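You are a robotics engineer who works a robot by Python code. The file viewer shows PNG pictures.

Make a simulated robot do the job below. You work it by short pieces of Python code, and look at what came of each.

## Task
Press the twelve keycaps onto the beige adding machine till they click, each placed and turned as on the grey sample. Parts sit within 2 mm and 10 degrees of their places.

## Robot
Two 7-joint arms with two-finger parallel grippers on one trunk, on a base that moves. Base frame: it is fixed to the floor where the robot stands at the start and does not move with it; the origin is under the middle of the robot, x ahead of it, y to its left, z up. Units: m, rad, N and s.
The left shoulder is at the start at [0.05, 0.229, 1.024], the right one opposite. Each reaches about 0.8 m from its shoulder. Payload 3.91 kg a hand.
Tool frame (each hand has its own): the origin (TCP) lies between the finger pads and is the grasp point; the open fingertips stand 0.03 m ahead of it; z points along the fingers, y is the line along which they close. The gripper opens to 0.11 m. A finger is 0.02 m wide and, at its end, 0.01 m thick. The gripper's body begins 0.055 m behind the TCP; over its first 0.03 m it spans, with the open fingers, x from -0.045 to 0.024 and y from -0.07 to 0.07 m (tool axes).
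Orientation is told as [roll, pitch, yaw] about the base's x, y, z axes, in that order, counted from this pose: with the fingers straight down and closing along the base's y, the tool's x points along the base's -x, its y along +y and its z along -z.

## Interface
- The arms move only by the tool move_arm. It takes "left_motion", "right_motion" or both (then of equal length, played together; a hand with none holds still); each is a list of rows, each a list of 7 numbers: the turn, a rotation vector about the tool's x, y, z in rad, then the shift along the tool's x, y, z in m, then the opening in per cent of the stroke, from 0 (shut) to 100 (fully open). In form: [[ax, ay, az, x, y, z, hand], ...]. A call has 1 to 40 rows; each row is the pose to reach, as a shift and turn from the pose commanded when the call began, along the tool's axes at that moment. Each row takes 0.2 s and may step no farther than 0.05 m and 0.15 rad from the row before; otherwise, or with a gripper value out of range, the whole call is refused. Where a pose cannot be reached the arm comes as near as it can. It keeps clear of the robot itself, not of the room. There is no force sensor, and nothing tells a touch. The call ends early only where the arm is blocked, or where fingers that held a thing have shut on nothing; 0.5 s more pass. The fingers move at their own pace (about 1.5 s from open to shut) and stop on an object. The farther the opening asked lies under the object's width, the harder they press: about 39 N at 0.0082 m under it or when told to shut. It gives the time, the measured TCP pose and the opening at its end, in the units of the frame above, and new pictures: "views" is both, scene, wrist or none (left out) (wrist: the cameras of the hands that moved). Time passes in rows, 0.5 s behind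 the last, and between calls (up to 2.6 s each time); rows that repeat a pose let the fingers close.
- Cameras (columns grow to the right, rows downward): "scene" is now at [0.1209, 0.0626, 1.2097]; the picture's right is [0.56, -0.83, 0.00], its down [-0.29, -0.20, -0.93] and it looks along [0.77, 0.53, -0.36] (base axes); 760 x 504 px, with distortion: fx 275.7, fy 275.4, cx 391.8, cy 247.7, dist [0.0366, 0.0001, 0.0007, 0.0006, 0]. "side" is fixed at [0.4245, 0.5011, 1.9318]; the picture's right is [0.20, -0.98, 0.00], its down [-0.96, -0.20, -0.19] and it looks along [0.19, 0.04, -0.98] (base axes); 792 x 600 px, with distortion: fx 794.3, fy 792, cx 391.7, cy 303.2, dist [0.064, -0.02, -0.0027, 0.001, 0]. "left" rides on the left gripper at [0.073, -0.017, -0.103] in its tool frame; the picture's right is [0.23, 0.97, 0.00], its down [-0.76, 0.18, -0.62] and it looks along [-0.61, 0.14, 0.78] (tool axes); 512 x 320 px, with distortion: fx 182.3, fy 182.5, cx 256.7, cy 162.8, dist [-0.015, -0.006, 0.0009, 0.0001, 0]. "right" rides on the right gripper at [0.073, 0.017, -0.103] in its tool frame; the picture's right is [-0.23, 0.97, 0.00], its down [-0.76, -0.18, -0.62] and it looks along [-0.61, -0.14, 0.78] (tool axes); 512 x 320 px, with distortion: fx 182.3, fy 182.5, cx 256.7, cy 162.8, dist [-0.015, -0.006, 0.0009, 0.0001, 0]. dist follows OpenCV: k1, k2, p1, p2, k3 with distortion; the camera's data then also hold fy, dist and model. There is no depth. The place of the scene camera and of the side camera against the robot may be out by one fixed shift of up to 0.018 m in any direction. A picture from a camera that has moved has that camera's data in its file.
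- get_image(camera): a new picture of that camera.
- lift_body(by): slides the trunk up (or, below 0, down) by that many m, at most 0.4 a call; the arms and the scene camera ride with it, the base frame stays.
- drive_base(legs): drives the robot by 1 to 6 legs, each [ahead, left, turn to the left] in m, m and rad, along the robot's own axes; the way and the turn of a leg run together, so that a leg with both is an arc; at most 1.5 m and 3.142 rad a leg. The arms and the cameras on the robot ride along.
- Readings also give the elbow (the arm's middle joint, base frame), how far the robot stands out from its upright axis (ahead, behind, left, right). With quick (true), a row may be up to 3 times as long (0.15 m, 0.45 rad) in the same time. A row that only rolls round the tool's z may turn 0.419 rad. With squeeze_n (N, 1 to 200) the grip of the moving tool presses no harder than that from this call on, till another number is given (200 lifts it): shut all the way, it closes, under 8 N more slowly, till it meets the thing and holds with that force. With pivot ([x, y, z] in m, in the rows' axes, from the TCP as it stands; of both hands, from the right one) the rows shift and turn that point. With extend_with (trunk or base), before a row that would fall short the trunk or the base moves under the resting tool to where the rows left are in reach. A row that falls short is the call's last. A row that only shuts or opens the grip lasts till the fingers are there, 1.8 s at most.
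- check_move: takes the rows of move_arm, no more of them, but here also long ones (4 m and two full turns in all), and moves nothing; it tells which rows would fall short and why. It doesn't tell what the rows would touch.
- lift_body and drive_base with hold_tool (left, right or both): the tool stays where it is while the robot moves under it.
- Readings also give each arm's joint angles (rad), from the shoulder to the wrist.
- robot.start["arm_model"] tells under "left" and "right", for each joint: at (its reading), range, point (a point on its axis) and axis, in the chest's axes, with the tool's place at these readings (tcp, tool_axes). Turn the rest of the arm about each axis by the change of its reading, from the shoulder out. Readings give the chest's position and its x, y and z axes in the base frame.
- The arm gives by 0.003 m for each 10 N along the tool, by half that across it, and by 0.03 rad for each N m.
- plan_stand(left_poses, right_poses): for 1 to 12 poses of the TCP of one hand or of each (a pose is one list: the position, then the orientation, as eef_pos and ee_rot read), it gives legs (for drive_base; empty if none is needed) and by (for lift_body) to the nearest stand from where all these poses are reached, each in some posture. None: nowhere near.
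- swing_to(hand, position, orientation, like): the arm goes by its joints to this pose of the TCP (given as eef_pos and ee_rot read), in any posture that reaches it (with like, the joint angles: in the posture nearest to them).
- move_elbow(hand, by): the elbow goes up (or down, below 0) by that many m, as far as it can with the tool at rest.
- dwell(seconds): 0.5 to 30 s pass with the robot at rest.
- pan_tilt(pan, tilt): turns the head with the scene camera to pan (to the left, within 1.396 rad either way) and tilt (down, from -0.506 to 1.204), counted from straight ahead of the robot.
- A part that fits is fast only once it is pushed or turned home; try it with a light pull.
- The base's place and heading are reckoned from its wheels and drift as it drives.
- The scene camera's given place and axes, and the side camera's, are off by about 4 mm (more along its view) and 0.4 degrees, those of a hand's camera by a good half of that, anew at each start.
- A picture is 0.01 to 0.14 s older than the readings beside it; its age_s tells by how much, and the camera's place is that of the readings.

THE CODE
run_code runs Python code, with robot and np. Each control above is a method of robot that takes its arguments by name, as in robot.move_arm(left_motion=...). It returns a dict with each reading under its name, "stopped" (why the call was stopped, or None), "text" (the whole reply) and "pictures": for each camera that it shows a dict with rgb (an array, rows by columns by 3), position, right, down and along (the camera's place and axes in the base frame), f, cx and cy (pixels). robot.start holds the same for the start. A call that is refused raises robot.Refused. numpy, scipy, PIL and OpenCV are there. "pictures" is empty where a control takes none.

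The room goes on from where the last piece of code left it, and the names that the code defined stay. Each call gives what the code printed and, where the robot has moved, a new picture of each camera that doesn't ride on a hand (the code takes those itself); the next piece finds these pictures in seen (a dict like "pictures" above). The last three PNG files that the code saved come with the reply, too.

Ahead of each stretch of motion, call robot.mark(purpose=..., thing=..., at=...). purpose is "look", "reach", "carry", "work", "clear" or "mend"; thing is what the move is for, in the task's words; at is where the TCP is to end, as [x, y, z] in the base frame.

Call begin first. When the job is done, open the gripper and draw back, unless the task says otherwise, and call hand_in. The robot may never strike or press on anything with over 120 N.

Request:
begin()

```text
The code runs in /workdir/runs/start0.
clock: 0.0
left_eef_pos: [0.3915, 0.4427, 1.1439]
left_ee_rot: [0.001, 0.0, 0.0]
left_gripper_width: 0.1101
left_joint angles: [-0.216, 2.274, 0.51, 1.316, 2.215, -1.908, 0.119]
left_elbow: [0.1114, 0.4551, 1.2238]
right_eef_pos: [0.4162, 0.018, 1.2138]
right_ee_rot: [0.002, 0.001, 0.0]
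right_gripper_width: 0.1102
right_joint angles: [2.477, -0.084, -1.827, 0.745, -0.696, 2.011, -2.229]
right_elbow: [0.2443, -0.1865, 1.2649]
trunk travel left (down, up): [-0.244, 0.259]
robot x, y, heading: [-0.0038, -0.0004, 0.0]
stands out: [0.463, 0.295, 0.529, 0.295]
chest position: [-0.0004, 0.0007, 1.0244]
chest axes: [[1.0, 0.0, 0.0], [0.0, 1.0, 0.0], [0.0, 0.0, 1.0]]
head pan, tilt: [0.6, 0.363]
at 0 s; pictures: scene, side
```

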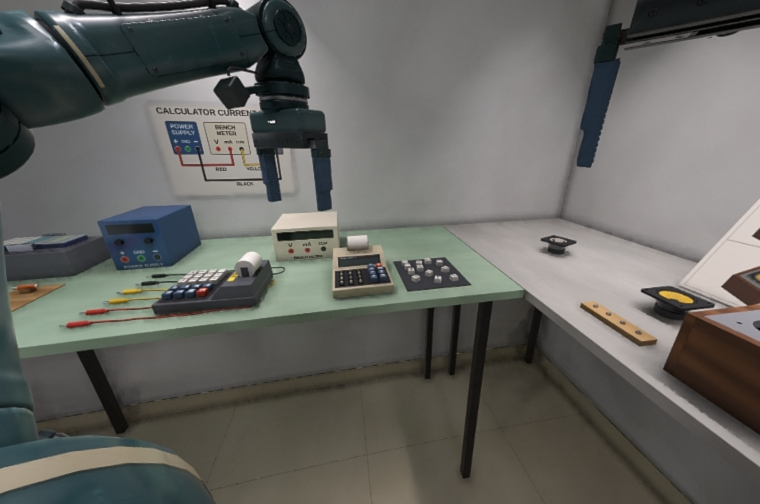

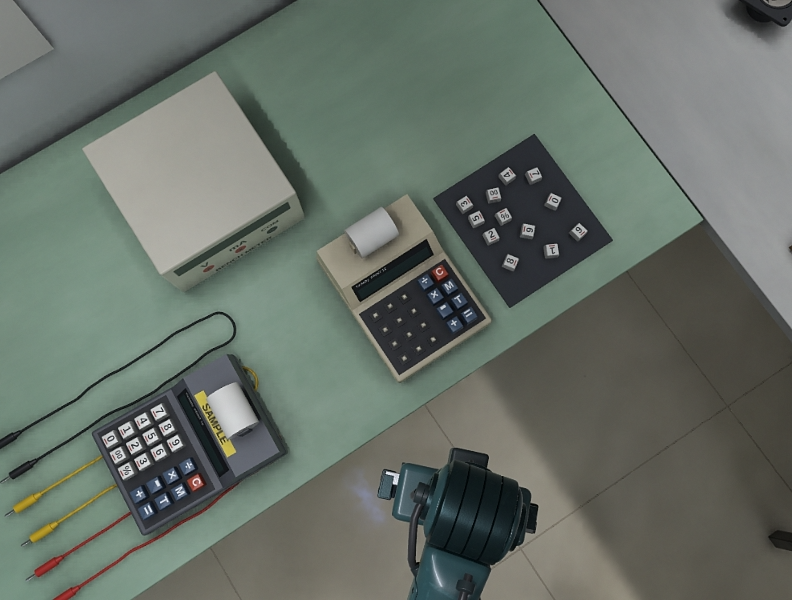

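```python
import cv2, numpy as np
from PIL import Image
print(robot.start.keys())
print(robot.start['text'])
print(robot.start['arm_model'])
P=robot.start['pictures']
for k,v in P.items():
    print(k,{a:(b if a!='rgb' else b.shape) for a,b in v.items()})
def crop(img,x0,y0,x1,y1,s,name):
    c=img[y0:y1,x0:x1]
    c=cv2.resize(c,None,fx=s,fy=s,interpolation=cv2.INTER_CUBIC)
    Image.fromarray(c).save(name)
S=P['side']['rgb']
crop(S,425,125,625,315,6,'a.png')
crop(S,310,185,500,390,5,'b.png')
crop(S,80,345,300,545,5,'c.png')
```

```text
dict_keys(['stopped', 'text', 'clock', 'left_eef_pos', 'left_ee_rot', 'left_gripper_width', 'left_joint angles', 'left_elbow', 'right_eef_pos', 'right_ee_rot', 'right_gripper_width', 'right_joint angles', 'right_elbow', 'trunk travel left (down, up)', 'robot x, y, heading', 'stands out', 'chest position', 'chest axes', 'head pan, tilt', 'pictures', 'arm_model'])
clock: 0.0
left_eef_pos: [0.3915, 0.4427, 1.1439]
left_ee_rot: [0.001, 0.0, 0.0]
left_gripper_width: 0.1101
left_joint angles: [-0.216, 2.274, 0.51, 1.316, 2.215, -1.908, 0.119]
left_elbow: [0.1114, 0.4551, 1.2238]
right_eef_pos: [0.4162, 0.018, 1.2138]
right_ee_rot: [0.002, 0.001, 0.0]
right_gripper_width: 0.1102
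right_joint angles: [2.477, -0.084, -1.827, 0.745, -0.696, 2.011, -2.229]
right_elbow: [0.2443, -0.1865, 1.2649]
trunk travel left (down, up): [-0.244, 0.259]
robot x, y, heading: [-0.0038, -0.0004, 0.0]
stands out: [0.463, 0.295, 0.529, 0.295]
chest position: [-0.0004, 0.0007, 1.0244]
chest axes: [[1.0, 0.0, 0.0], [0.0, 1.0, 0.0], [0.0, 0.0, 1.0]]
head pan, tilt: [0.6, 0.363]
{'left': {'at': [-0.21607, 2.27364, 0.50964, 1.31563, 2.21412, -1.90712, 0.11938], 'range': [[-1.15192, 2.96706], [-0.40143, 2.56563], [-2.56563, 2.56563], [0.03491, 2.51327], [-2.86234, 2.86234], [-2.00713, 2.00713], [-3.00197, 3.00197]], 'point': [[0.05, 0.1646, 0.0], [0.05, 0.229, 0.0], [0.0629, 0.3, 0.0587], [0.1116, 0.4592, 0.1992], [0.1996, 0.4648, 0.2422], [0.3907, 0.4419, 0.3096], [0.3908, 0.4419, 0.2546]], 'axis': [[0.0, -1.0, 0.0], [0.9768, 0.0, -0.2144], [-0.1386, -0.7631, -0.6313], [0.3337, 0.5642, -0.7552], [-0.9372, 0.1125, -0.3301], [-0.1191, -0.9929, 0.0], [-0.0001, 0.0, 1.0]], 'slides': [False, False, False, False, False, False, False], 'tcp': [0.3908, 0.4419, 0.1196], 'tool_axes': [[-1.0, 0.0, -0.0001], [0.0, 1.0, 0.0], [0.0001, 0.0, -1.0]]}, 'right': {'at': [2.4768, -0.0843, -1.82719, 0.74508, -0.69569, 2.00992, -2.22826], 'range': [[-1.15192, 2.96706], [-0.40143, 2.56563], [-2.56563, 2.56563], [0.03491, 2.51327], [-2.86234, 2.86234], [-2.00713, 2.00713], [-3.00197, 3.00197]], 'point': [[0.05, -0.1646, 0.0], [0.05, -0.229, 0.0], [0.1072, -0.2212, 0.0729], [0.2435, -0.1836, 0.2387], [0.3028, -0.128, 0.2936], [0.4156, 0.018, 0.3806], [0.4157, 0.0181, 0.3256]], 'axis': [[0.0, -1.0, 0.0], [0.787, 0.0, -0.6169], [0.6147, 0.0842, 0.7842], [-0.7745, 0.2528, 0.5799], [0.5531, 0.7154, 0.4269], [-0.7912, 0.6115, 0.0003], [0.0008, 0.0017, -1.0]], 'slides': [False, False, False, False, False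, False, False], 'tcp': [0.4158, 0.0183, 0.1906], 'tool_axes': [[-1.0, 0.0004, -0.0008], [0.0004, 1.0, 0.0017], [0.0008, 0.0017, -1.0]]}}
scene {'position': array([0.1209, 0.0626, 1.2097]), 'right': array([ 0.5643, -0.8256,  0.    ]), 'down': array([-0.2933, -0.2005, -0.9348]), 'along': array([ 0.7717,  0.5274, -0.3553]), 'f': 275.7, 'cx': 391.8, 'cy': 247.7, 'fy': 275.4, 'dist': array([0.0366, 0.0001, 0.0007, 0.0006, 0.    ]), 'model': 'radial', 'age_s': 0.033, 'rgb': (504, 760, 3)}
right {'position': array([0.3429, 0.0355, 1.3154]), 'right': array([0.2279, 0.9736, 0.0025]), 'down': array([ 0.7607, -0.1796,  0.6237]), 'along': array([ 0.6077, -0.1404, -0.7817]), 'f': 182.3, 'cx': 256.7, 'cy': 162.8, 'fy': 182.5, 'dist': array([-0.015 , -0.006 ,  0.0009,  0.0001,  0.    ]), 'model': 'radial', 'age_s': 0.042, 'rgb': (320, 512, 3)}
left {'position': array([0.317 , 0.4255, 1.2462]), 'right': array([-2.252e-01,  9.744e-01,  1.000e-04]), 'down': array([0.7617, 0.176 , 0.6236]), 'along': array([ 0.6076,  0.1405, -0.7817]), 'f': 182.3, 'cx': 256.7, 'cy': 162.8, 'fy': 182.5, 'dist': array([-0.015 , -0.006 ,  0.0009,  0.0001,  0.    ]), 'model': 'radial', 'age_s': 0.047, 'rgb': (320, 512, 3)}
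side {'position': array([0.4245, 0.5011, 1.9318]), 'right': array([ 0.2029, -0.9792,  0.    ]), 'down': array([-0.9612, -0.1992, -0.1911]), 'along': array([ 0.1871,  0.0388, -0.9816]), 'f': 794.3, 'cx': 391.7, 'cy': 303.2, 'fy': 792.0, 'dist': array([ 0.064 , -0.02  , -0.0027,  0.001 ,  0.    ]), 'model': 'radial', 'age_s': 0.035, 'rgb': (600, 792, 3)}
at 0 s; pictures: a.png, b.png, c.png
```

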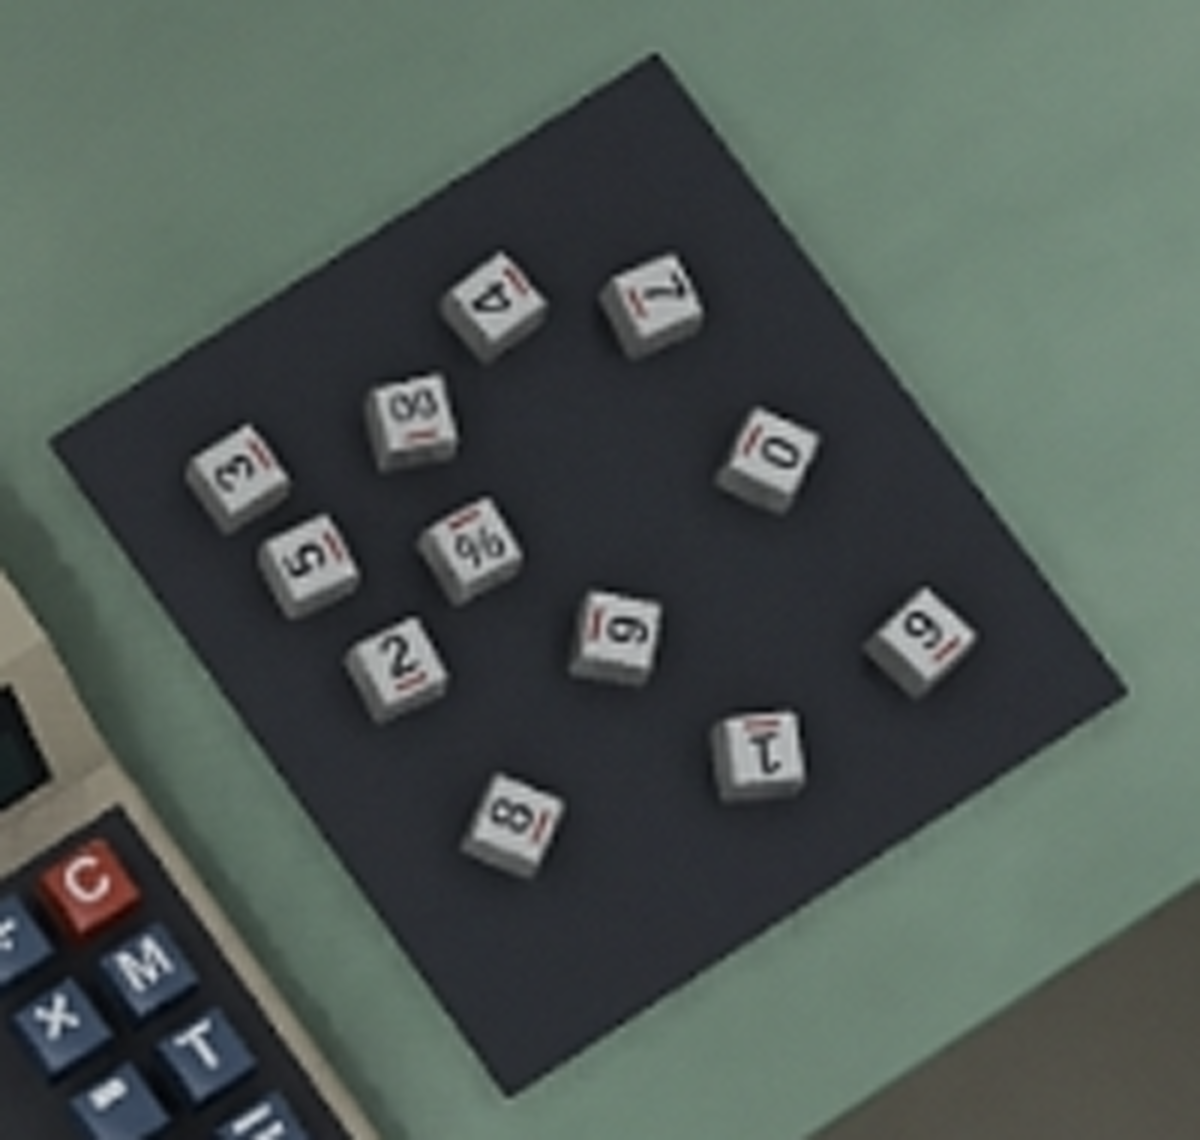

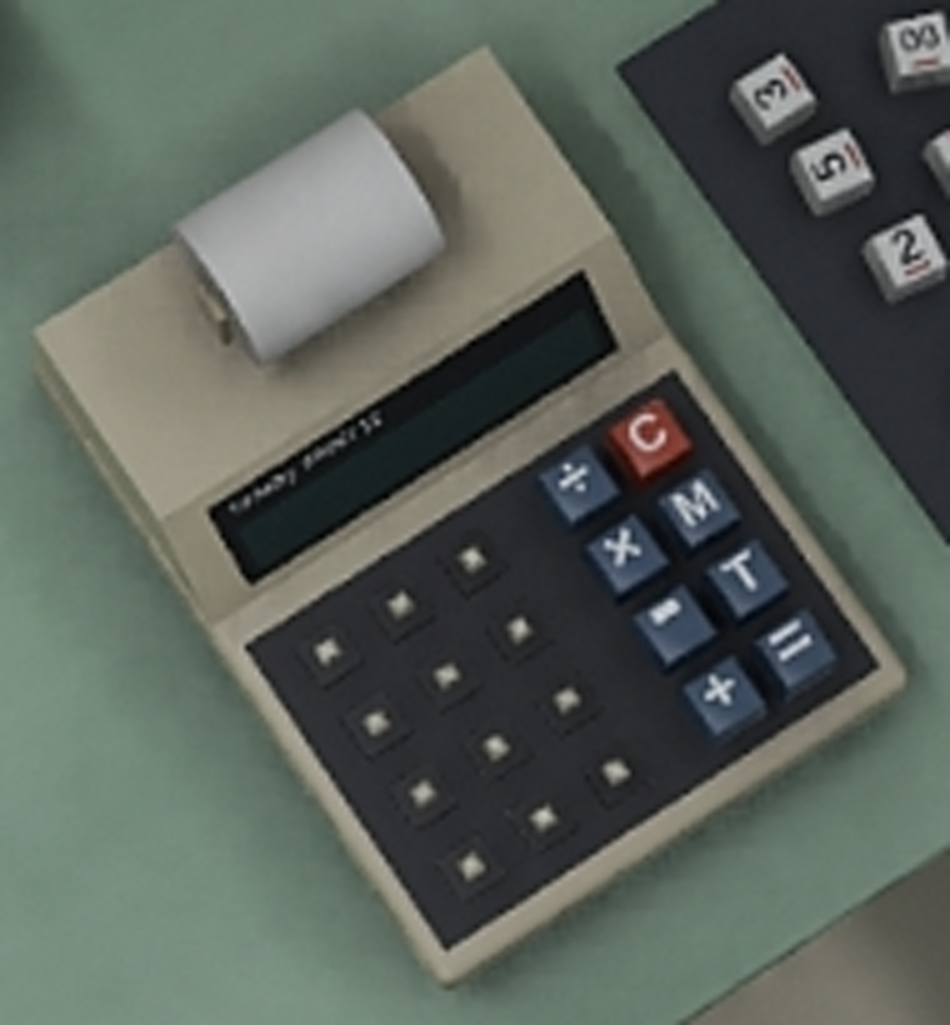

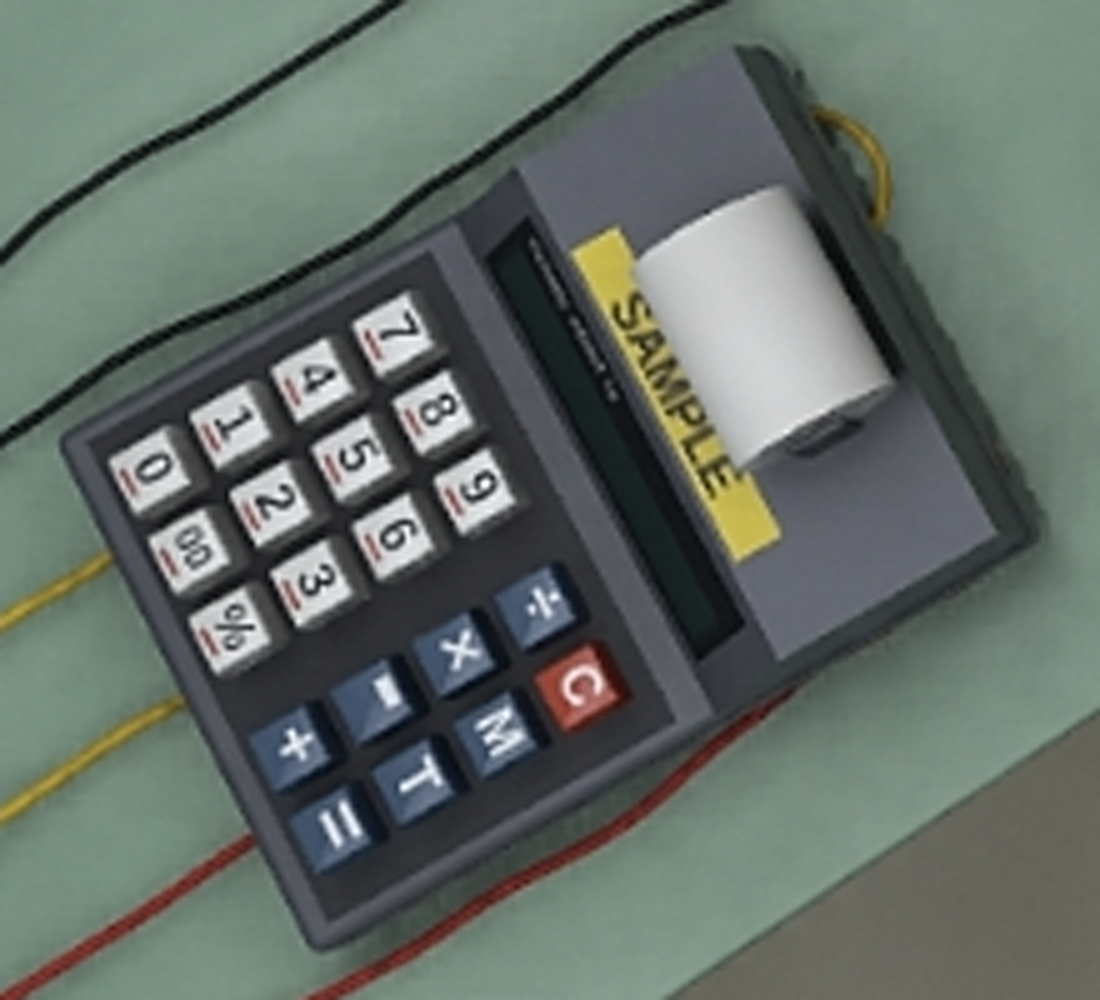

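```python
def grab(cam,n=1):
    ims=[]
    for i in range(n):
        r=robot.get_image(camera=cam)
        p=r['pictures'][cam]
        ims.append(p['rgb'].astype(np.float32))
    p=dict(p); p['avg']=np.mean(ims,0); p['rgb']=np.clip(p['avg']+.5,0,255).astype(np.uint8)
    p['std']=np.std(ims,0).mean()
    return p,r
side0,r=grab('side',8); print(r['text'], side0['std'])
scene0,r=grab('scene',8); print(r['text'], scene0['std'])
left0,r=grab('left',8); print(left0['std'])
crop(scene0['rgb'],320,225,480,310,8,'a.png')
crop(left0['rgb'],0,0,512,320,3,'b.png')
crop(scene0['rgb'],140,240,300,325,8,'c.png')
```

```text
taken 0.6907229
taken 0.6904174
4.896091
at 0 s; pictures: a.png, b.png, c.png
```

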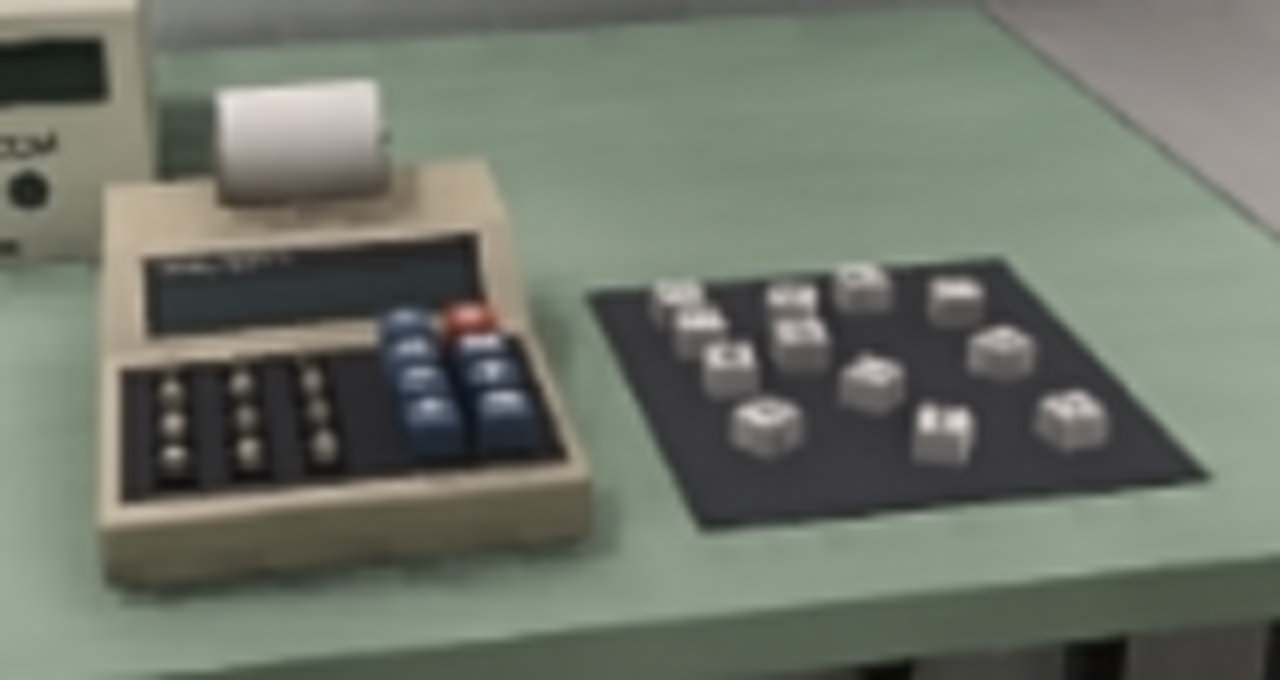

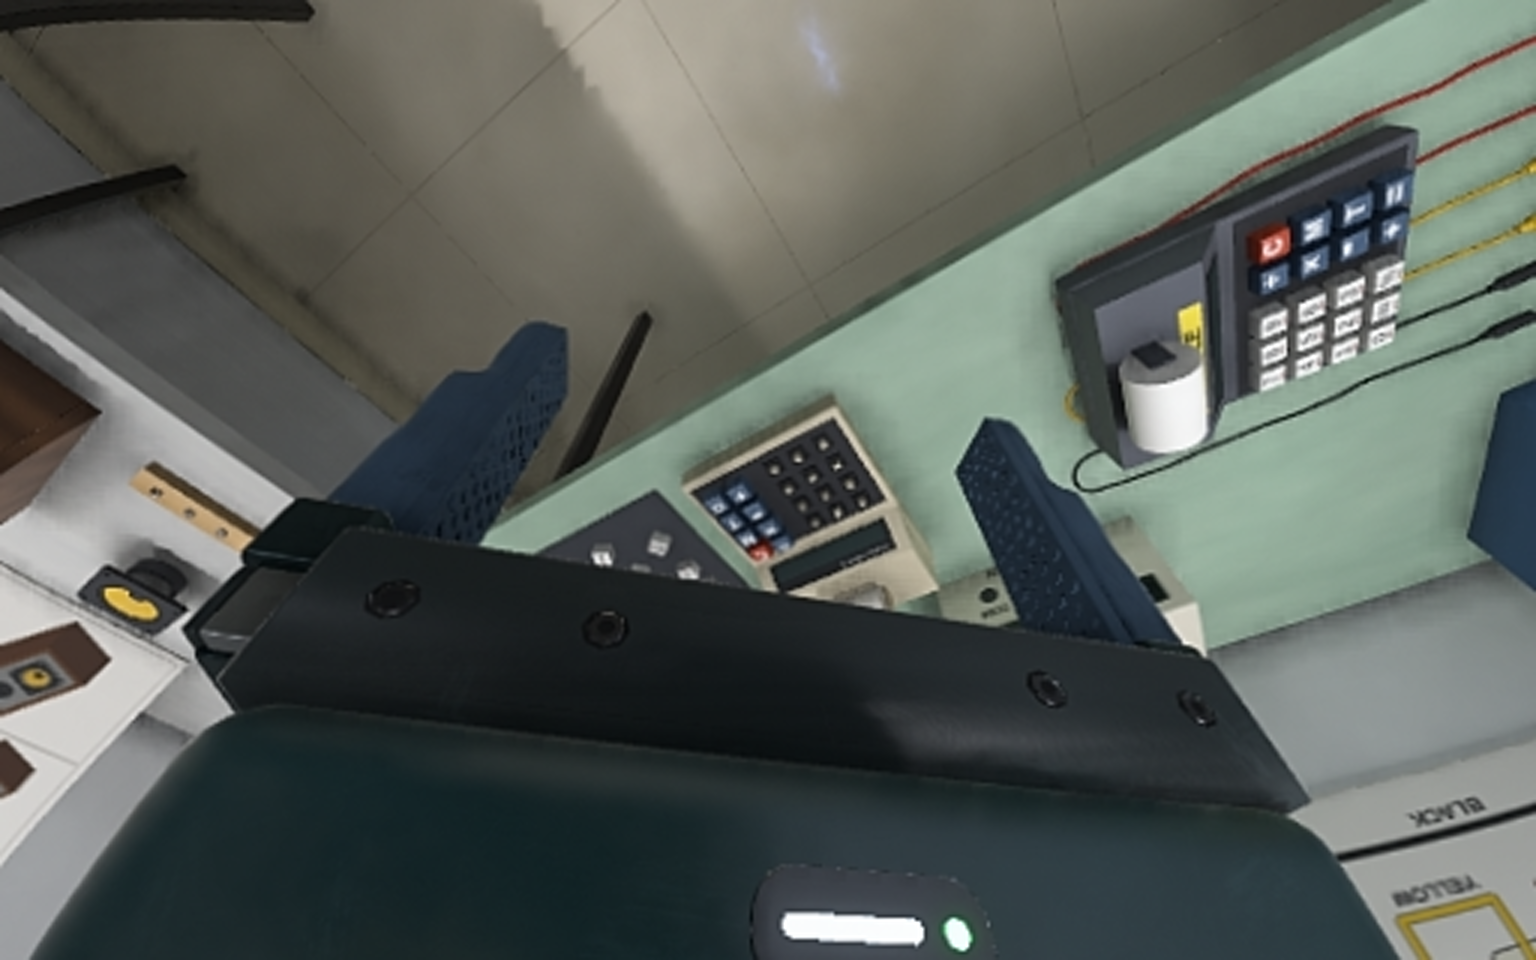

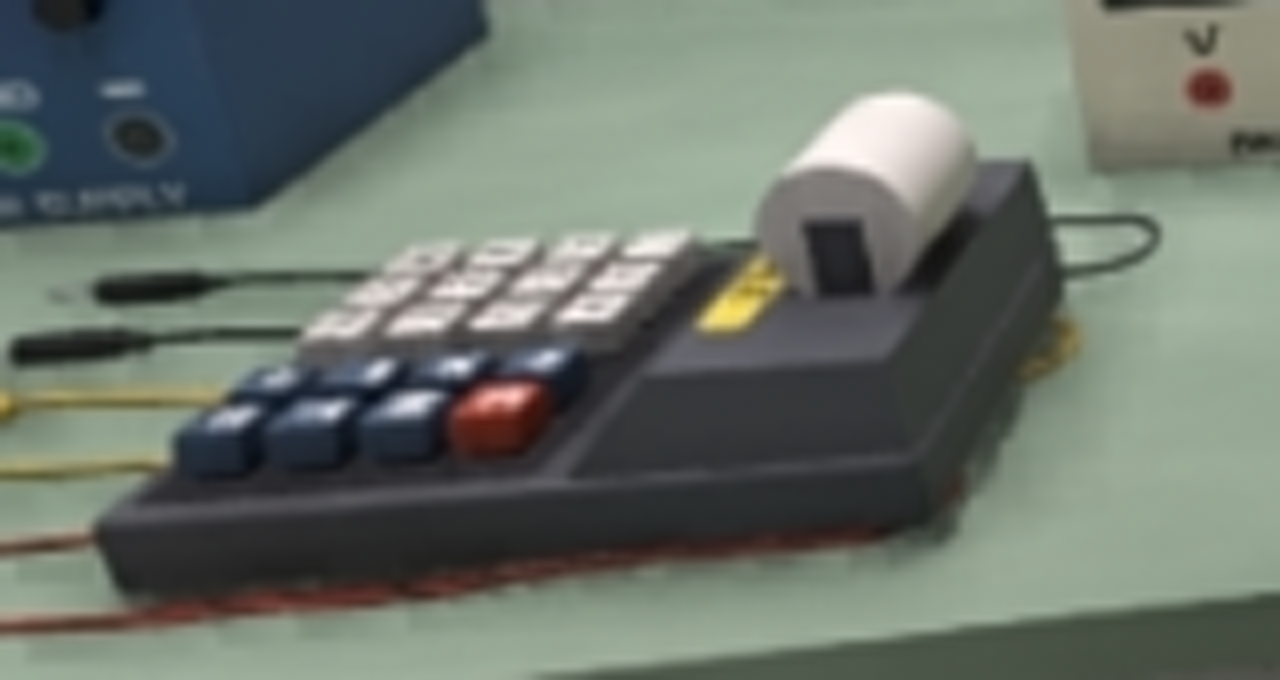

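```python
from scipy.spatial.transform import Rotation as Rot
from scipy.optimize import least_squares
np.set_printoptions(precision=4,suppress=True,linewidth=160)
def camK(p): return np.array([[p['f'],0,p['cx']],[0,p.get('fy',p['f']),p['cy']],[0,0,1.]])
def camR(p):
    R=np.stack([p['right'],p['down'],p['along']],1).astype(float)
    u,s,vt=np.linalg.svd(R); return u@vt
def ray(p,uv):
    uv=np.asarray(uv,float).reshape(-1,1,2)
    n=cv2.undistortPoints(uv,camK(p),np.asarray(p['dist'],float)).reshape(-1,2)
    d=np.c_[n,np.ones(len(n))]@camR(p).T
    return d/np.linalg.norm(d,axis=1,keepdims=True)
def proj(p,X):
    X=np.asarray(X,float).reshape(-1,3)
    c=(X-p['position'])@camR(p)
    x=c[:,0]/c[:,2]; y=c[:,1]/c[:,2]
    k1,k2,p1,p2,k3=p['dist']; r2=x*x+y*y
    f=1+k1*r2+k2*r2*r2+k3*r2**3
    xd=x*f+2*p1*x*y+p2*(r2+2*x*x); yd=y*f+p1*(r2+2*y*y)+2*p2*x*y
    return np.c_[p['f']*xd+p['cx'],p.get('fy',p['f'])*yd+p['cy']]
def onz(p,uv,z):
    d=ray(p,uv); t=(z-p['position'][2])/d[:,2]
    return p['position']+d*t[:,None]
def tri(obs):
    A=np.zeros((3,3));b=np.zeros(3)
    for p,uv in obs:
        d=ray(p,uv)[0]; M=np.eye(3)-np.outer(d,d); A+=M; b+=M@p['position']
    X=np.linalg.solve(A,b)
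    return X,[np.round(proj(p,X)[0]-uv,2) for p,uv in obs]
def un(x,y,x0,y0,s): return np.array([(x+.5)/s-.5+x0,(y+.5)/s-.5+y0])
matS=[un(50,441,425,125,6),un(657,53,425,125,6),un(1129,690,425,125,6),un(510,1099,425,125,6)]
matC=[un(585,294,320,225,8),un(1001,257,320,225,8),un(1214,478,320,225,8),un(701,531,320,225,8)]
for a,b in zip(matS,matC): print(tri([(side0,a),(scene0,b)]))
print('with left',tri([(side0,matS[3]),(left0,un(657,490,0,0,3))]),tri([(scene0,matC[3]),(left0,un(657,490,0,0,3))]))
plS=[un(244,648,310,185,5),un(674,370,310,185,5),un(880,664,310,185,5),un(447,951,310,185,5)]
plC=[un(119,368,320,225,8),un(520,336,320,225,8),un(569,460,320,225,8),un(121,503,320,225,8)]
plL=[un(886,499,0,0,3),un(757,567,0,0,3),un(691,494,0,0,3),un(833,416,0,0,3)]
for a,b,c in zip(plS,plC,plL): print(tri([(side0,a),(scene0,b)]),tri([(side0,a),(left0,c)]),tri([(left0,c),(scene0,b)]))
```

```text
(array([0.7904, 0.5171, 0.8554]), [array([ 0.21, -0.12]), array([-0.1 ,  0.02])])
(array([0.9133, 0.3939, 0.858 ]), [array([ 0.64, -0.27]), array([-0.28,  0.07])])
(array([0.7815, 0.2589, 0.8553]), [array([ 1.13, -0.37]), array([-0.59,  0.13])])
(array([0.6573, 0.3825, 0.8536]), [array([ 0.63, -0.32]), array([-0.37,  0.08])])
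with left (array([0.6594, 0.3872, 0.8391]), [array([-4.  , -0.52]), array([-1.98, -0.13])]) (array([0.6621, 0.3899, 0.8442]), [array([-1.9,  1.7]), array([-1.44,  1.86])])
(array([0.6014, 0.5833, 0.8796]), [array([ 0.18, -0.14]), array([-0.11,  0.02])]) (array([0.599 , 0.5894, 0.8721]), [array([-4.35,  1.68]), array([-2.32,  0.66])]) (array([0.601 , 0.5915, 0.874 ]), [array([-1.72,  1.84]), array([-2.17,  1.17])])
(array([0.7008, 0.4846, 0.8794]), [array([ 0.31, -0.18]), array([-0.17,  0.04])]) (array([0.6974, 0.4921, 0.8831]), [array([-5.41,  0.48]), array([-2.55,  0.24])]) (array([0.7191, 0.5012, 0.8651]), [array([-0.83,  1.17]), array([-1.08,  0.98])])
(array([0.6314, 0.4152, 0.8809]), [array([ 0.13, -0.07]), array([-0.08,  0.02])]) (array([0.6329, 0.4197, 0.8684]), [array([-4.06, -0.23]), array([-2.07, -0.02])]) (array([0.6345, 0.4225, 0.8732]), [array([-1.34,  1.74]), array([-1.73,  1.48])])
(array([0.5325, 0.5131, 0.8803]), [array([ 0.41, -0.32]), array([-0.29,  0.05])]) (array([0.5301, 0.5193, 0.8678]), [array([-4.59,  1.44]), array([-2.61,  0.69])]) (array([0.5298, 0.5196, 0.8757]), [array([-2.21,  2.35]), array([-2.86,  1.43])])
at 0 s; pictures: none, as the robot has not moved
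```

```python
right0,r=grab('right',8); print(right0['std'])
print('table edge',onz(side0,[(702,222),(90,597),(540,2)],0.854))
print('grey table edge',onz(scene0,[(526,291),(759,470)],0.854))
print('legs',onz(scene0,[(466,476),(528,362),(428,378),(122,432)],0.008))
st=[(328,652),(400,604),(471,559),(376,722),(447,676),(519,630),(423,794),(496,747),(568,699),(471,866),(543,818),(616,772)]
stS=np.array([un(x,y,310,185,5) for x,y in st])
X=onz(side0,stS,0.892); print(X)
print(np.linalg.norm(X[2]-X[0])/2,np.linalg.norm(X[9]-X[0])/3,np.degrees(np.arctan2(*(X[0]-X[9])[[1,0]])))
def rectify(p,c,yaw,z,w,h,res,img=None):
    # image up = direction yaw ; right = yaw-90deg
    up=np.array([np.cos(yaw),np.sin(yaw)]); rt=np.array([np.sin(yaw),-np.cos(yaw)])
    W=int(round(w/res));H=int(round(h/res))
    u,v=np.meshgrid((np.arange(W)-W/2)*res,(H/2-np.arange(H))*res)
    xy=np.asarray(c)[:2]+u[...,None]*rt+v[...,None]*up
    uv=proj(p,np.c_[xy.reshape(-1,2),np.full(W*H,z)]).reshape(H,W,2).astype(np.float32)
    im=p['avg'] if img is None else img
    return np.clip(cv2.remap(im,uv[...,0],uv[...,1],cv2.INTER_CUBIC),0,255).astype(np.uint8)
def save(a,n): Image.fromarray(a).save(n)
save(rectify(side0,(0.785,0.388),np.radians(45),0.868,0.2,0.2,0.0002),'a.png')
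cs=onz(side0,[(153,465)],0.9)[0]
save(rectify(side0,cs,np.radians(-48),0.9,0.2,0.16,0.0002),'b.png')
crop(right0['rgb'],0,0,512,320,3,'c.png')
```

```text
3.2181706
table edge [[0.8306 0.1435 0.854 ]
 [0.1769 0.8424 0.854 ]
 [1.1173 0.4219 0.854 ]]
grey table edge [[ 0.83    0.1327  0.854 ]
 [ 0.5425 -0.1537  0.854 ]]
legs [[0.8609 0.2252 0.008 ]
 [1.6314 0.1349 0.008 ]
 [1.1929 0.5568 0.008 ]
 [0.1923 1.5417 0.008 ]]
[[0.6025 0.5604 0.892 ]
 [0.6192 0.5443 0.892 ]
 [0.6351 0.5282 0.892 ]
 [0.5866 0.5441 0.892 ]
 [0.6026 0.5281 0.892 ]
 [0.6187 0.5119 0.892 ]
 [0.5702 0.5279 0.892 ]
 [0.5865 0.5116 0.892 ]
 [0.603  0.4954 0.892 ]
 [0.554  0.5117 0.892 ]
 [0.5704 0.4957 0.892 ]
 [0.5864 0.4792 0.892 ]]
0.022874423970615426 0.022919479645516258 45.1199921826194
at 0 s; pictures: a.png, b.png, c.png
```

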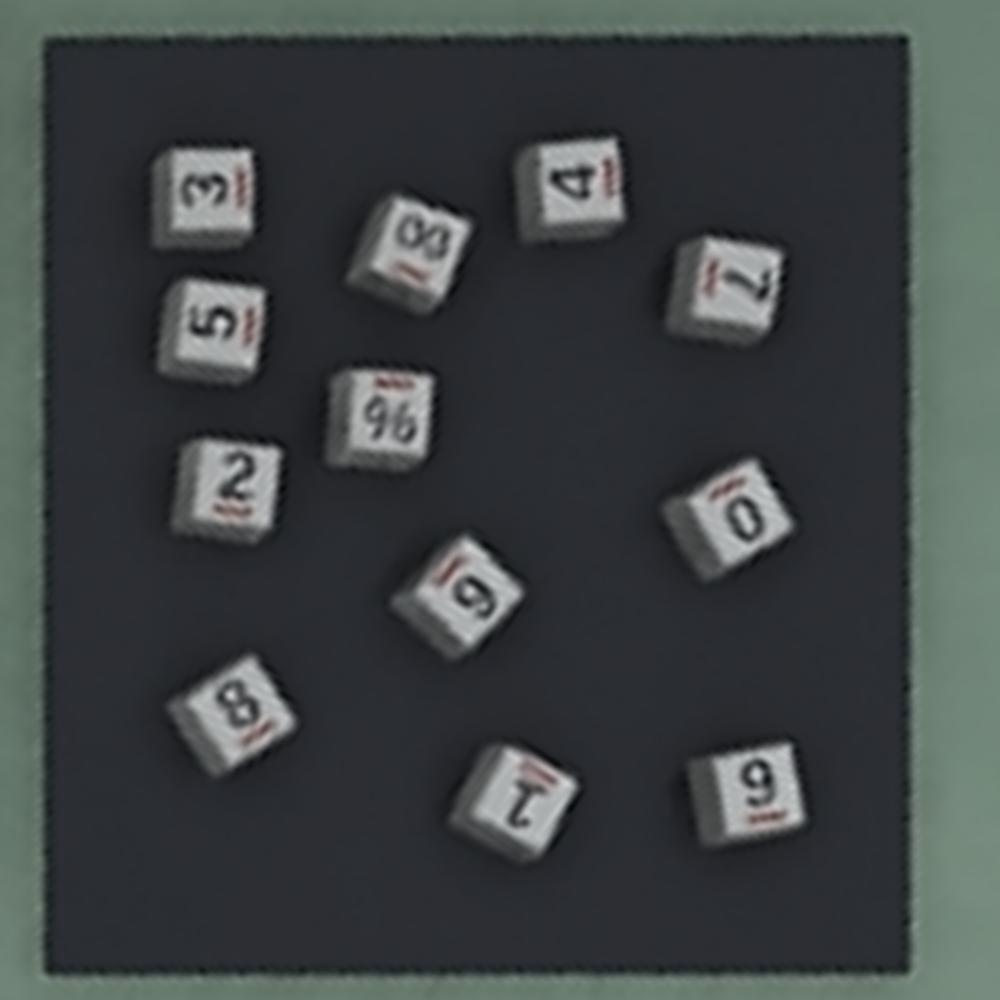

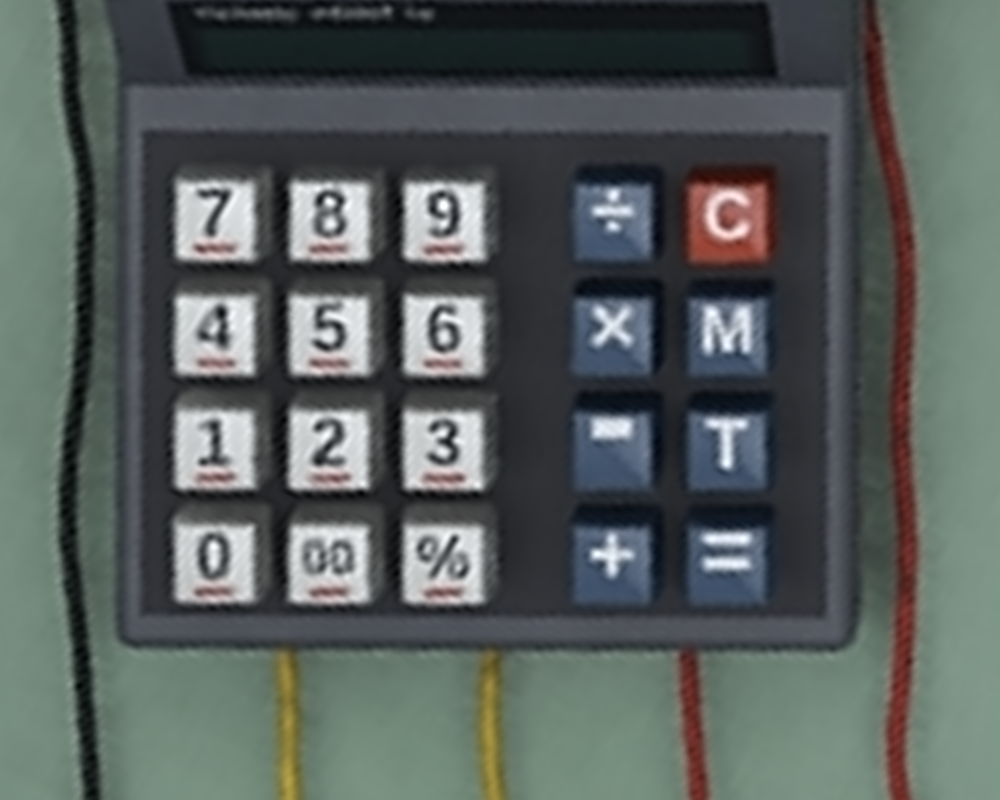

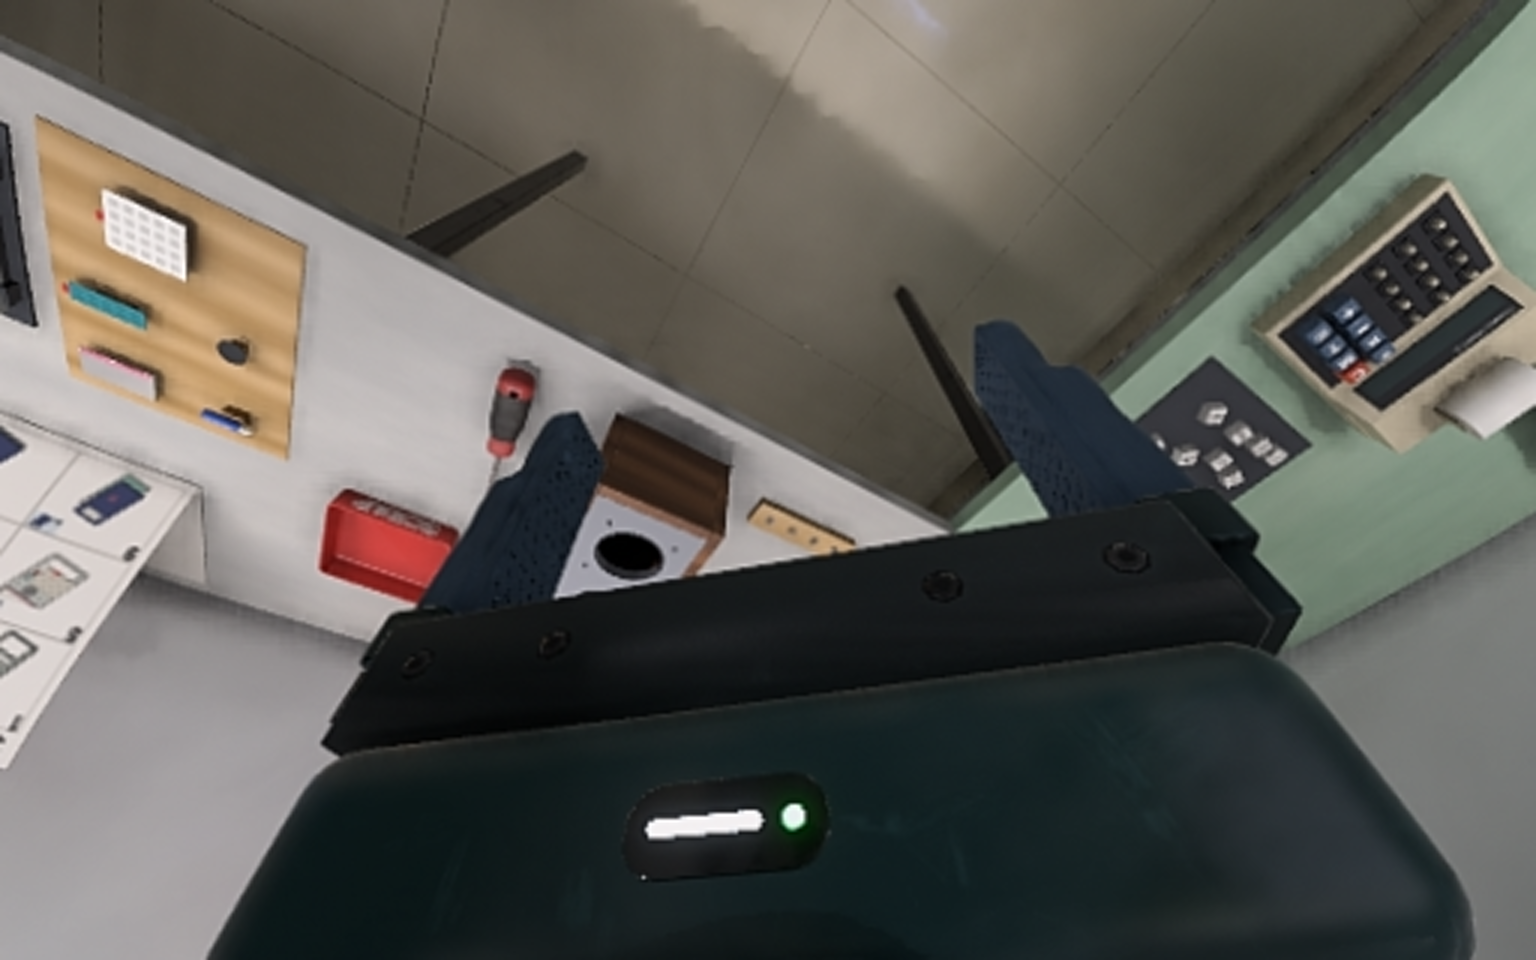

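```python
R0=np.diag([-1.,1,-1])
def rotm(rpy): return Rot.from_euler('xyz',rpy).as_matrix()@R0
def pose(r,h='right'): return np.array(r[h+'_eef_pos'],float),rotm(r[h+'_ee_rot'])
print(r.keys())
print(robot.start['right_eef_pos'],robot.start['right_ee_rot'],robot.start['right_joint angles'])
print({k:v for k,v in right0.items() if k not in('rgb','avg')})
right0,r=grab('right',24)
pr,Rr=pose(robot.start)
print('cam in tool',(right0['position']-pr)@Rr, Rr.T@camR(right0))
def zoom(p,x0,y0,x1,y1,s,gam=1.0,lines=(),pts=(),gain=1.0):
    c=p['avg'][y0:y1,x0:x1]
    c=cv2.resize(c,None,fx=s,fy=s,interpolation=cv2.INTER_CUBIC)
    c=np.ascontiguousarray((255*np.clip(gain*c/255,0,1)**gam).astype(np.uint8))
    f=lambda uv:tuple(int(round(v)) for v in ((np.asarray(uv)-[x0,y0]+.5)*s-.5))
    for L in lines:
        for a,b in zip(L[:-1],L[1:]): cv2.line(c,f(a),f(b),(255,255,0),1,cv2.LINE_AA)
    for q in pts: cv2.circle(c,f(q),2,(255,0,0),-1)
    return c
def fingerbox(w,sg):
    y0=sg*w/2;y1=sg*(w/2+.01)
    return [np.array([[-.01,y0,.03],[.01,y0,.03],[.01,y1,.03],[-.01,y1,.03],[-.01,y0,.03]]),np.array([[-.01,y0,.03],[-.01,y0,-.03]]),np.array([[.01,y0,.03],[.01,y0,-.03]]),np.array([[.01,y1,.03],[.01,y1,0]])]
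fb=fingerbox(.11,1)+fingerbox(.11,-1)
L=[proj(right0,pr+b@Rr.T) for b in fb]
save(np.hstack([zoom(right0,140,120,220,210,8,0.5,L),zoom(right0,310,95,390,185,8,0.5,L)]),'a.png')
L=[proj(scene0,pr+b@Rr.T) for b in fb]
pl,Rl=pose(robot.start,'left')
L2=[proj(scene0,pl+b@Rl.T) for b in fb]
save(np.hstack([zoom(scene0,560,20,640,190,6,0.5,L),zoom(scene0,240,60,350,230,6,0.5,L2)]),'b.png')
```

```text
dict_keys(['stopped', 'text', 'taken', 'pictures'])
[0.4162, 0.018, 1.2138] [0.002, 0.001, 0.0] [2.477, -0.084, -1.827, 0.745, -0.696, 2.011, -2.229]
{'position': array([0.3429, 0.0355, 1.3154]), 'right': array([0.2279, 0.9736, 0.0025]), 'down': array([ 0.7607, -0.1796,  0.6237]), 'along': array([ 0.6077, -0.1404, -0.7817]), 'f': 182.3, 'cx': 256.7, 'cy': 162.8, 'fy': 182.5, 'dist': array([-0.015 , -0.006 ,  0.0009,  0.0001,  0.    ]), 'model': 'radial', 'age_s': 0.042, 'std': np.float32(3.2181706)}
cam in tool [ 0.0734  0.0177 -0.1015] [[-0.2279 -0.7601 -0.6085]
 [ 0.9737 -0.1784 -0.1419]
 [-0.0007 -0.6248  0.7808]]
at 0 s; pictures: a.png, b.png
```

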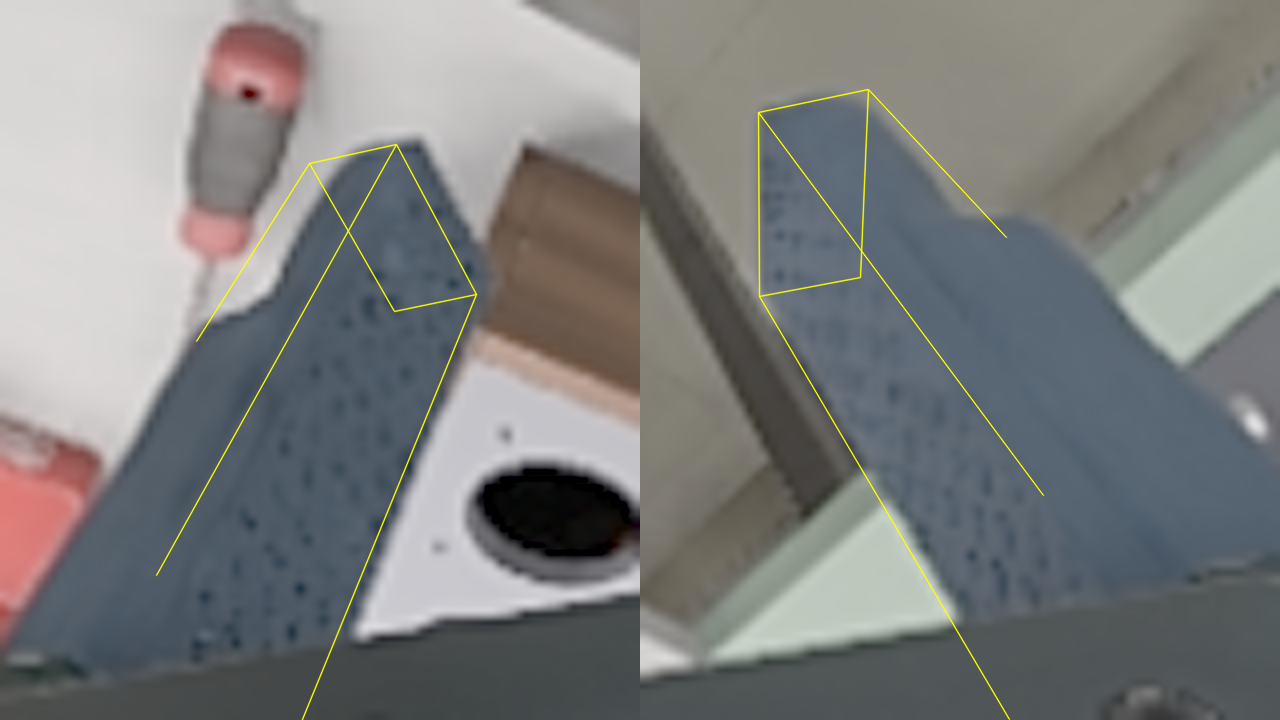

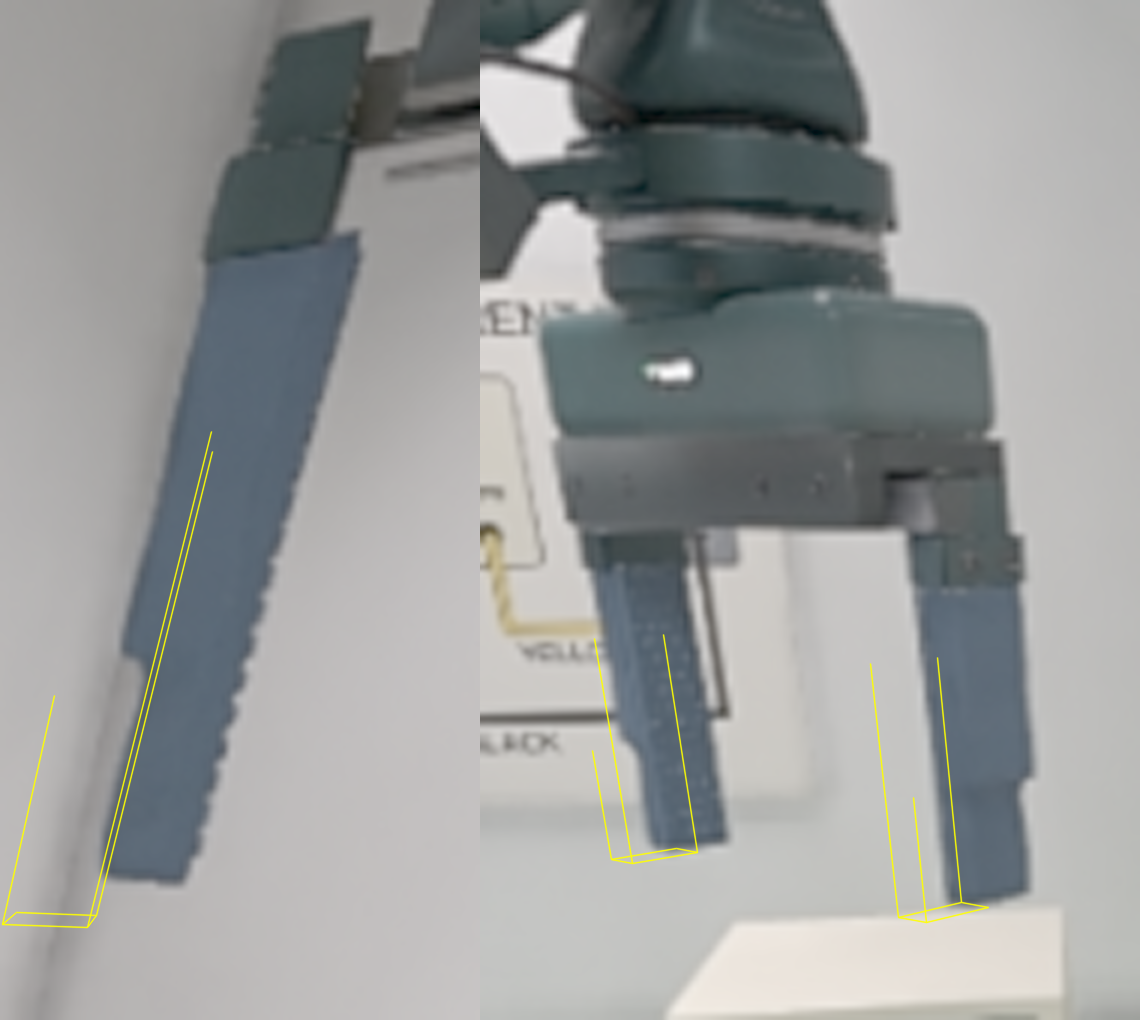

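```python
robot.mark(purpose="reach",thing="keycaps and beige adding machine",at=[0.515,0.540,1.214])
r=robot.drive_base(legs=[[0.315,0.128,0.785]]); print(r['text'])
robot.mark(purpose="look",thing="keycaps and beige adding machine",at=list(r['right_eef_pos']))
r=robot.pan_tilt(pan=-0.25,tilt=0.65); print(r['text'])
rlast=r
```

```text
clock: 2.7
left_eef_pos: [0.1873, 0.8199, 1.1432]
left_ee_rot: [-0.001, -0.001, 0.794]
left_gripper_width: 0.1101
left_joint angles: [-0.216, 2.274, 0.51, 1.316, 2.215, -1.908, 0.119]
left_elbow: [-0.0168, 0.6318, 1.2242]
right_eef_pos: [0.508, 0.5422, 1.2138]
right_ee_rot: [0.003, -0.001, 0.793]
right_gripper_width: 0.1102
right_joint angles: [2.477, -0.084, -1.827, 0.745, -0.696, 2.011, -2.229]
right_elbow: [0.5338, 0.2779, 1.2608]
trunk travel left (down, up): [-0.244, 0.259]
robot x, y, heading: [0.2329, 0.2313, 0.792]
stands out: [0.463, 0.295, 0.529, 0.295]
chest position: [0.2301, 0.2323, 1.0243]
chest axes: [[0.7008, 0.7133, -0.0001], [-0.7133, 0.7008, -0.0002], [-0.0001, 0.0002, 1.0]]
head pan, tilt: [0.6, 0.363]
clock: 4.3
left_eef_pos: [0.1874, 0.8201, 1.1433]
left_ee_rot: [-0.001, -0.001, 0.794]
left_gripper_width: 0.1101
left_joint angles: [-0.216, 2.274, 0.51, 1.316, 2.215, -1.908, 0.119]
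left_elbow: [-0.0168, 0.6318, 1.2242]
right_eef_pos: [0.5082, 0.5424, 1.2139]
right_ee_rot: [0.003, -0.001, 0.793]
right_gripper_width: 0.1102
right_joint angles: [2.477, -0.084, -1.827, 0.745, -0.696, 2.011, -2.229]
right_elbow: [0.5311, 0.2785, 1.2629]
trunk travel left (down, up): [-0.244, 0.259]
robot x, y, heading: [0.2331, 0.2317, 0.792]
stands out: [0.463, 0.295, 0.529, 0.295]
chest position: [0.2304, 0.2325, 1.0244]
chest axes: [[0.7006, 0.7136, 0.0], [-0.7136, 0.7006, 0.0], [0.0, 0.0, 1.0]]
head pan, tilt: [-0.25, 0.648]
at 4 s; pictures: scene, side
```

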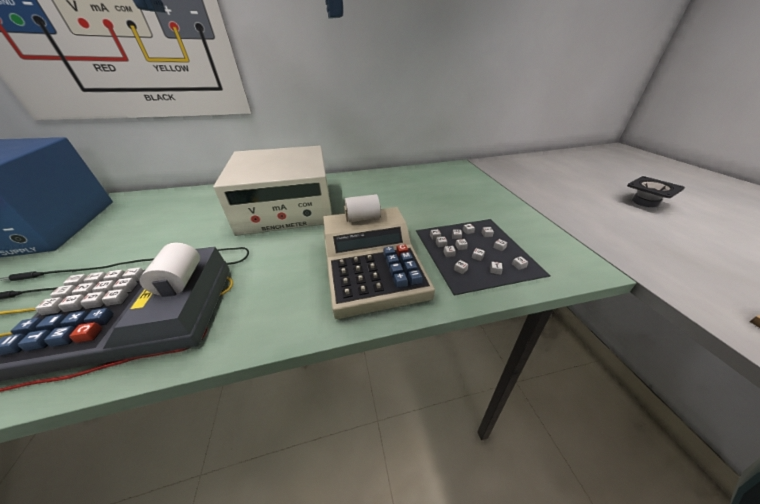

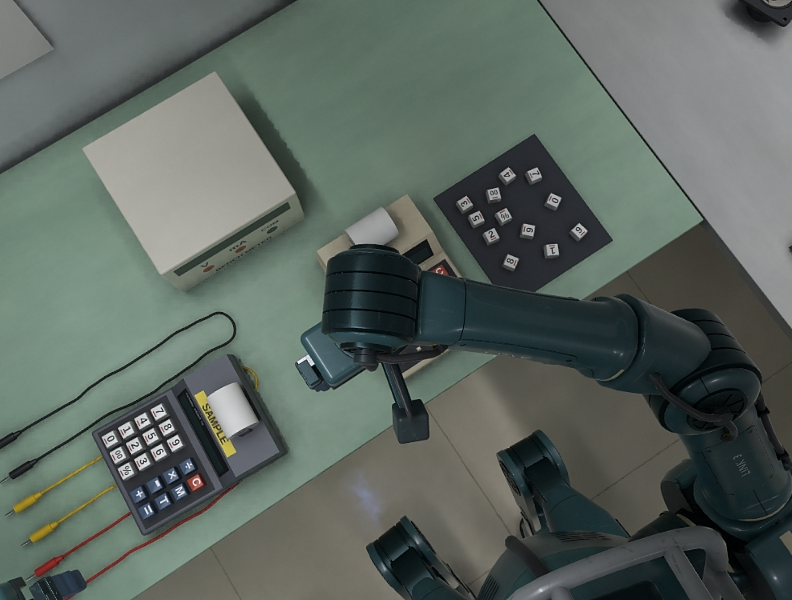

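```python
scene1,_=grab('scene',6); right1,_=grab('right',24); side1,_=grab('side',4)
right1['rd']=rlast; right0['rd']=robot.start
pr,Rr=pose(rlast)
print('cam in tool',(right1['position']-pr)@Rr, Rr.T@camR(right1))
print(scene1['position'])
save(zoom(scene1,315,185,560,330,6),'a.png')
save(zoom(right1,60,20,360,200,5),'b.png')
save(zoom(scene1,0,250,170,380,8,0.7),'c.png')
```

```text
cam in tool [ 0.0717  0.0152 -0.1036] [[-0.2252 -0.7625 -0.6065]
 [ 0.9743 -0.1745 -0.1423]
 [ 0.0026 -0.6229  0.7823]]
[0.3386 0.3063 1.1791]
at 4 s; pictures: a.png, b.png, c.png
```

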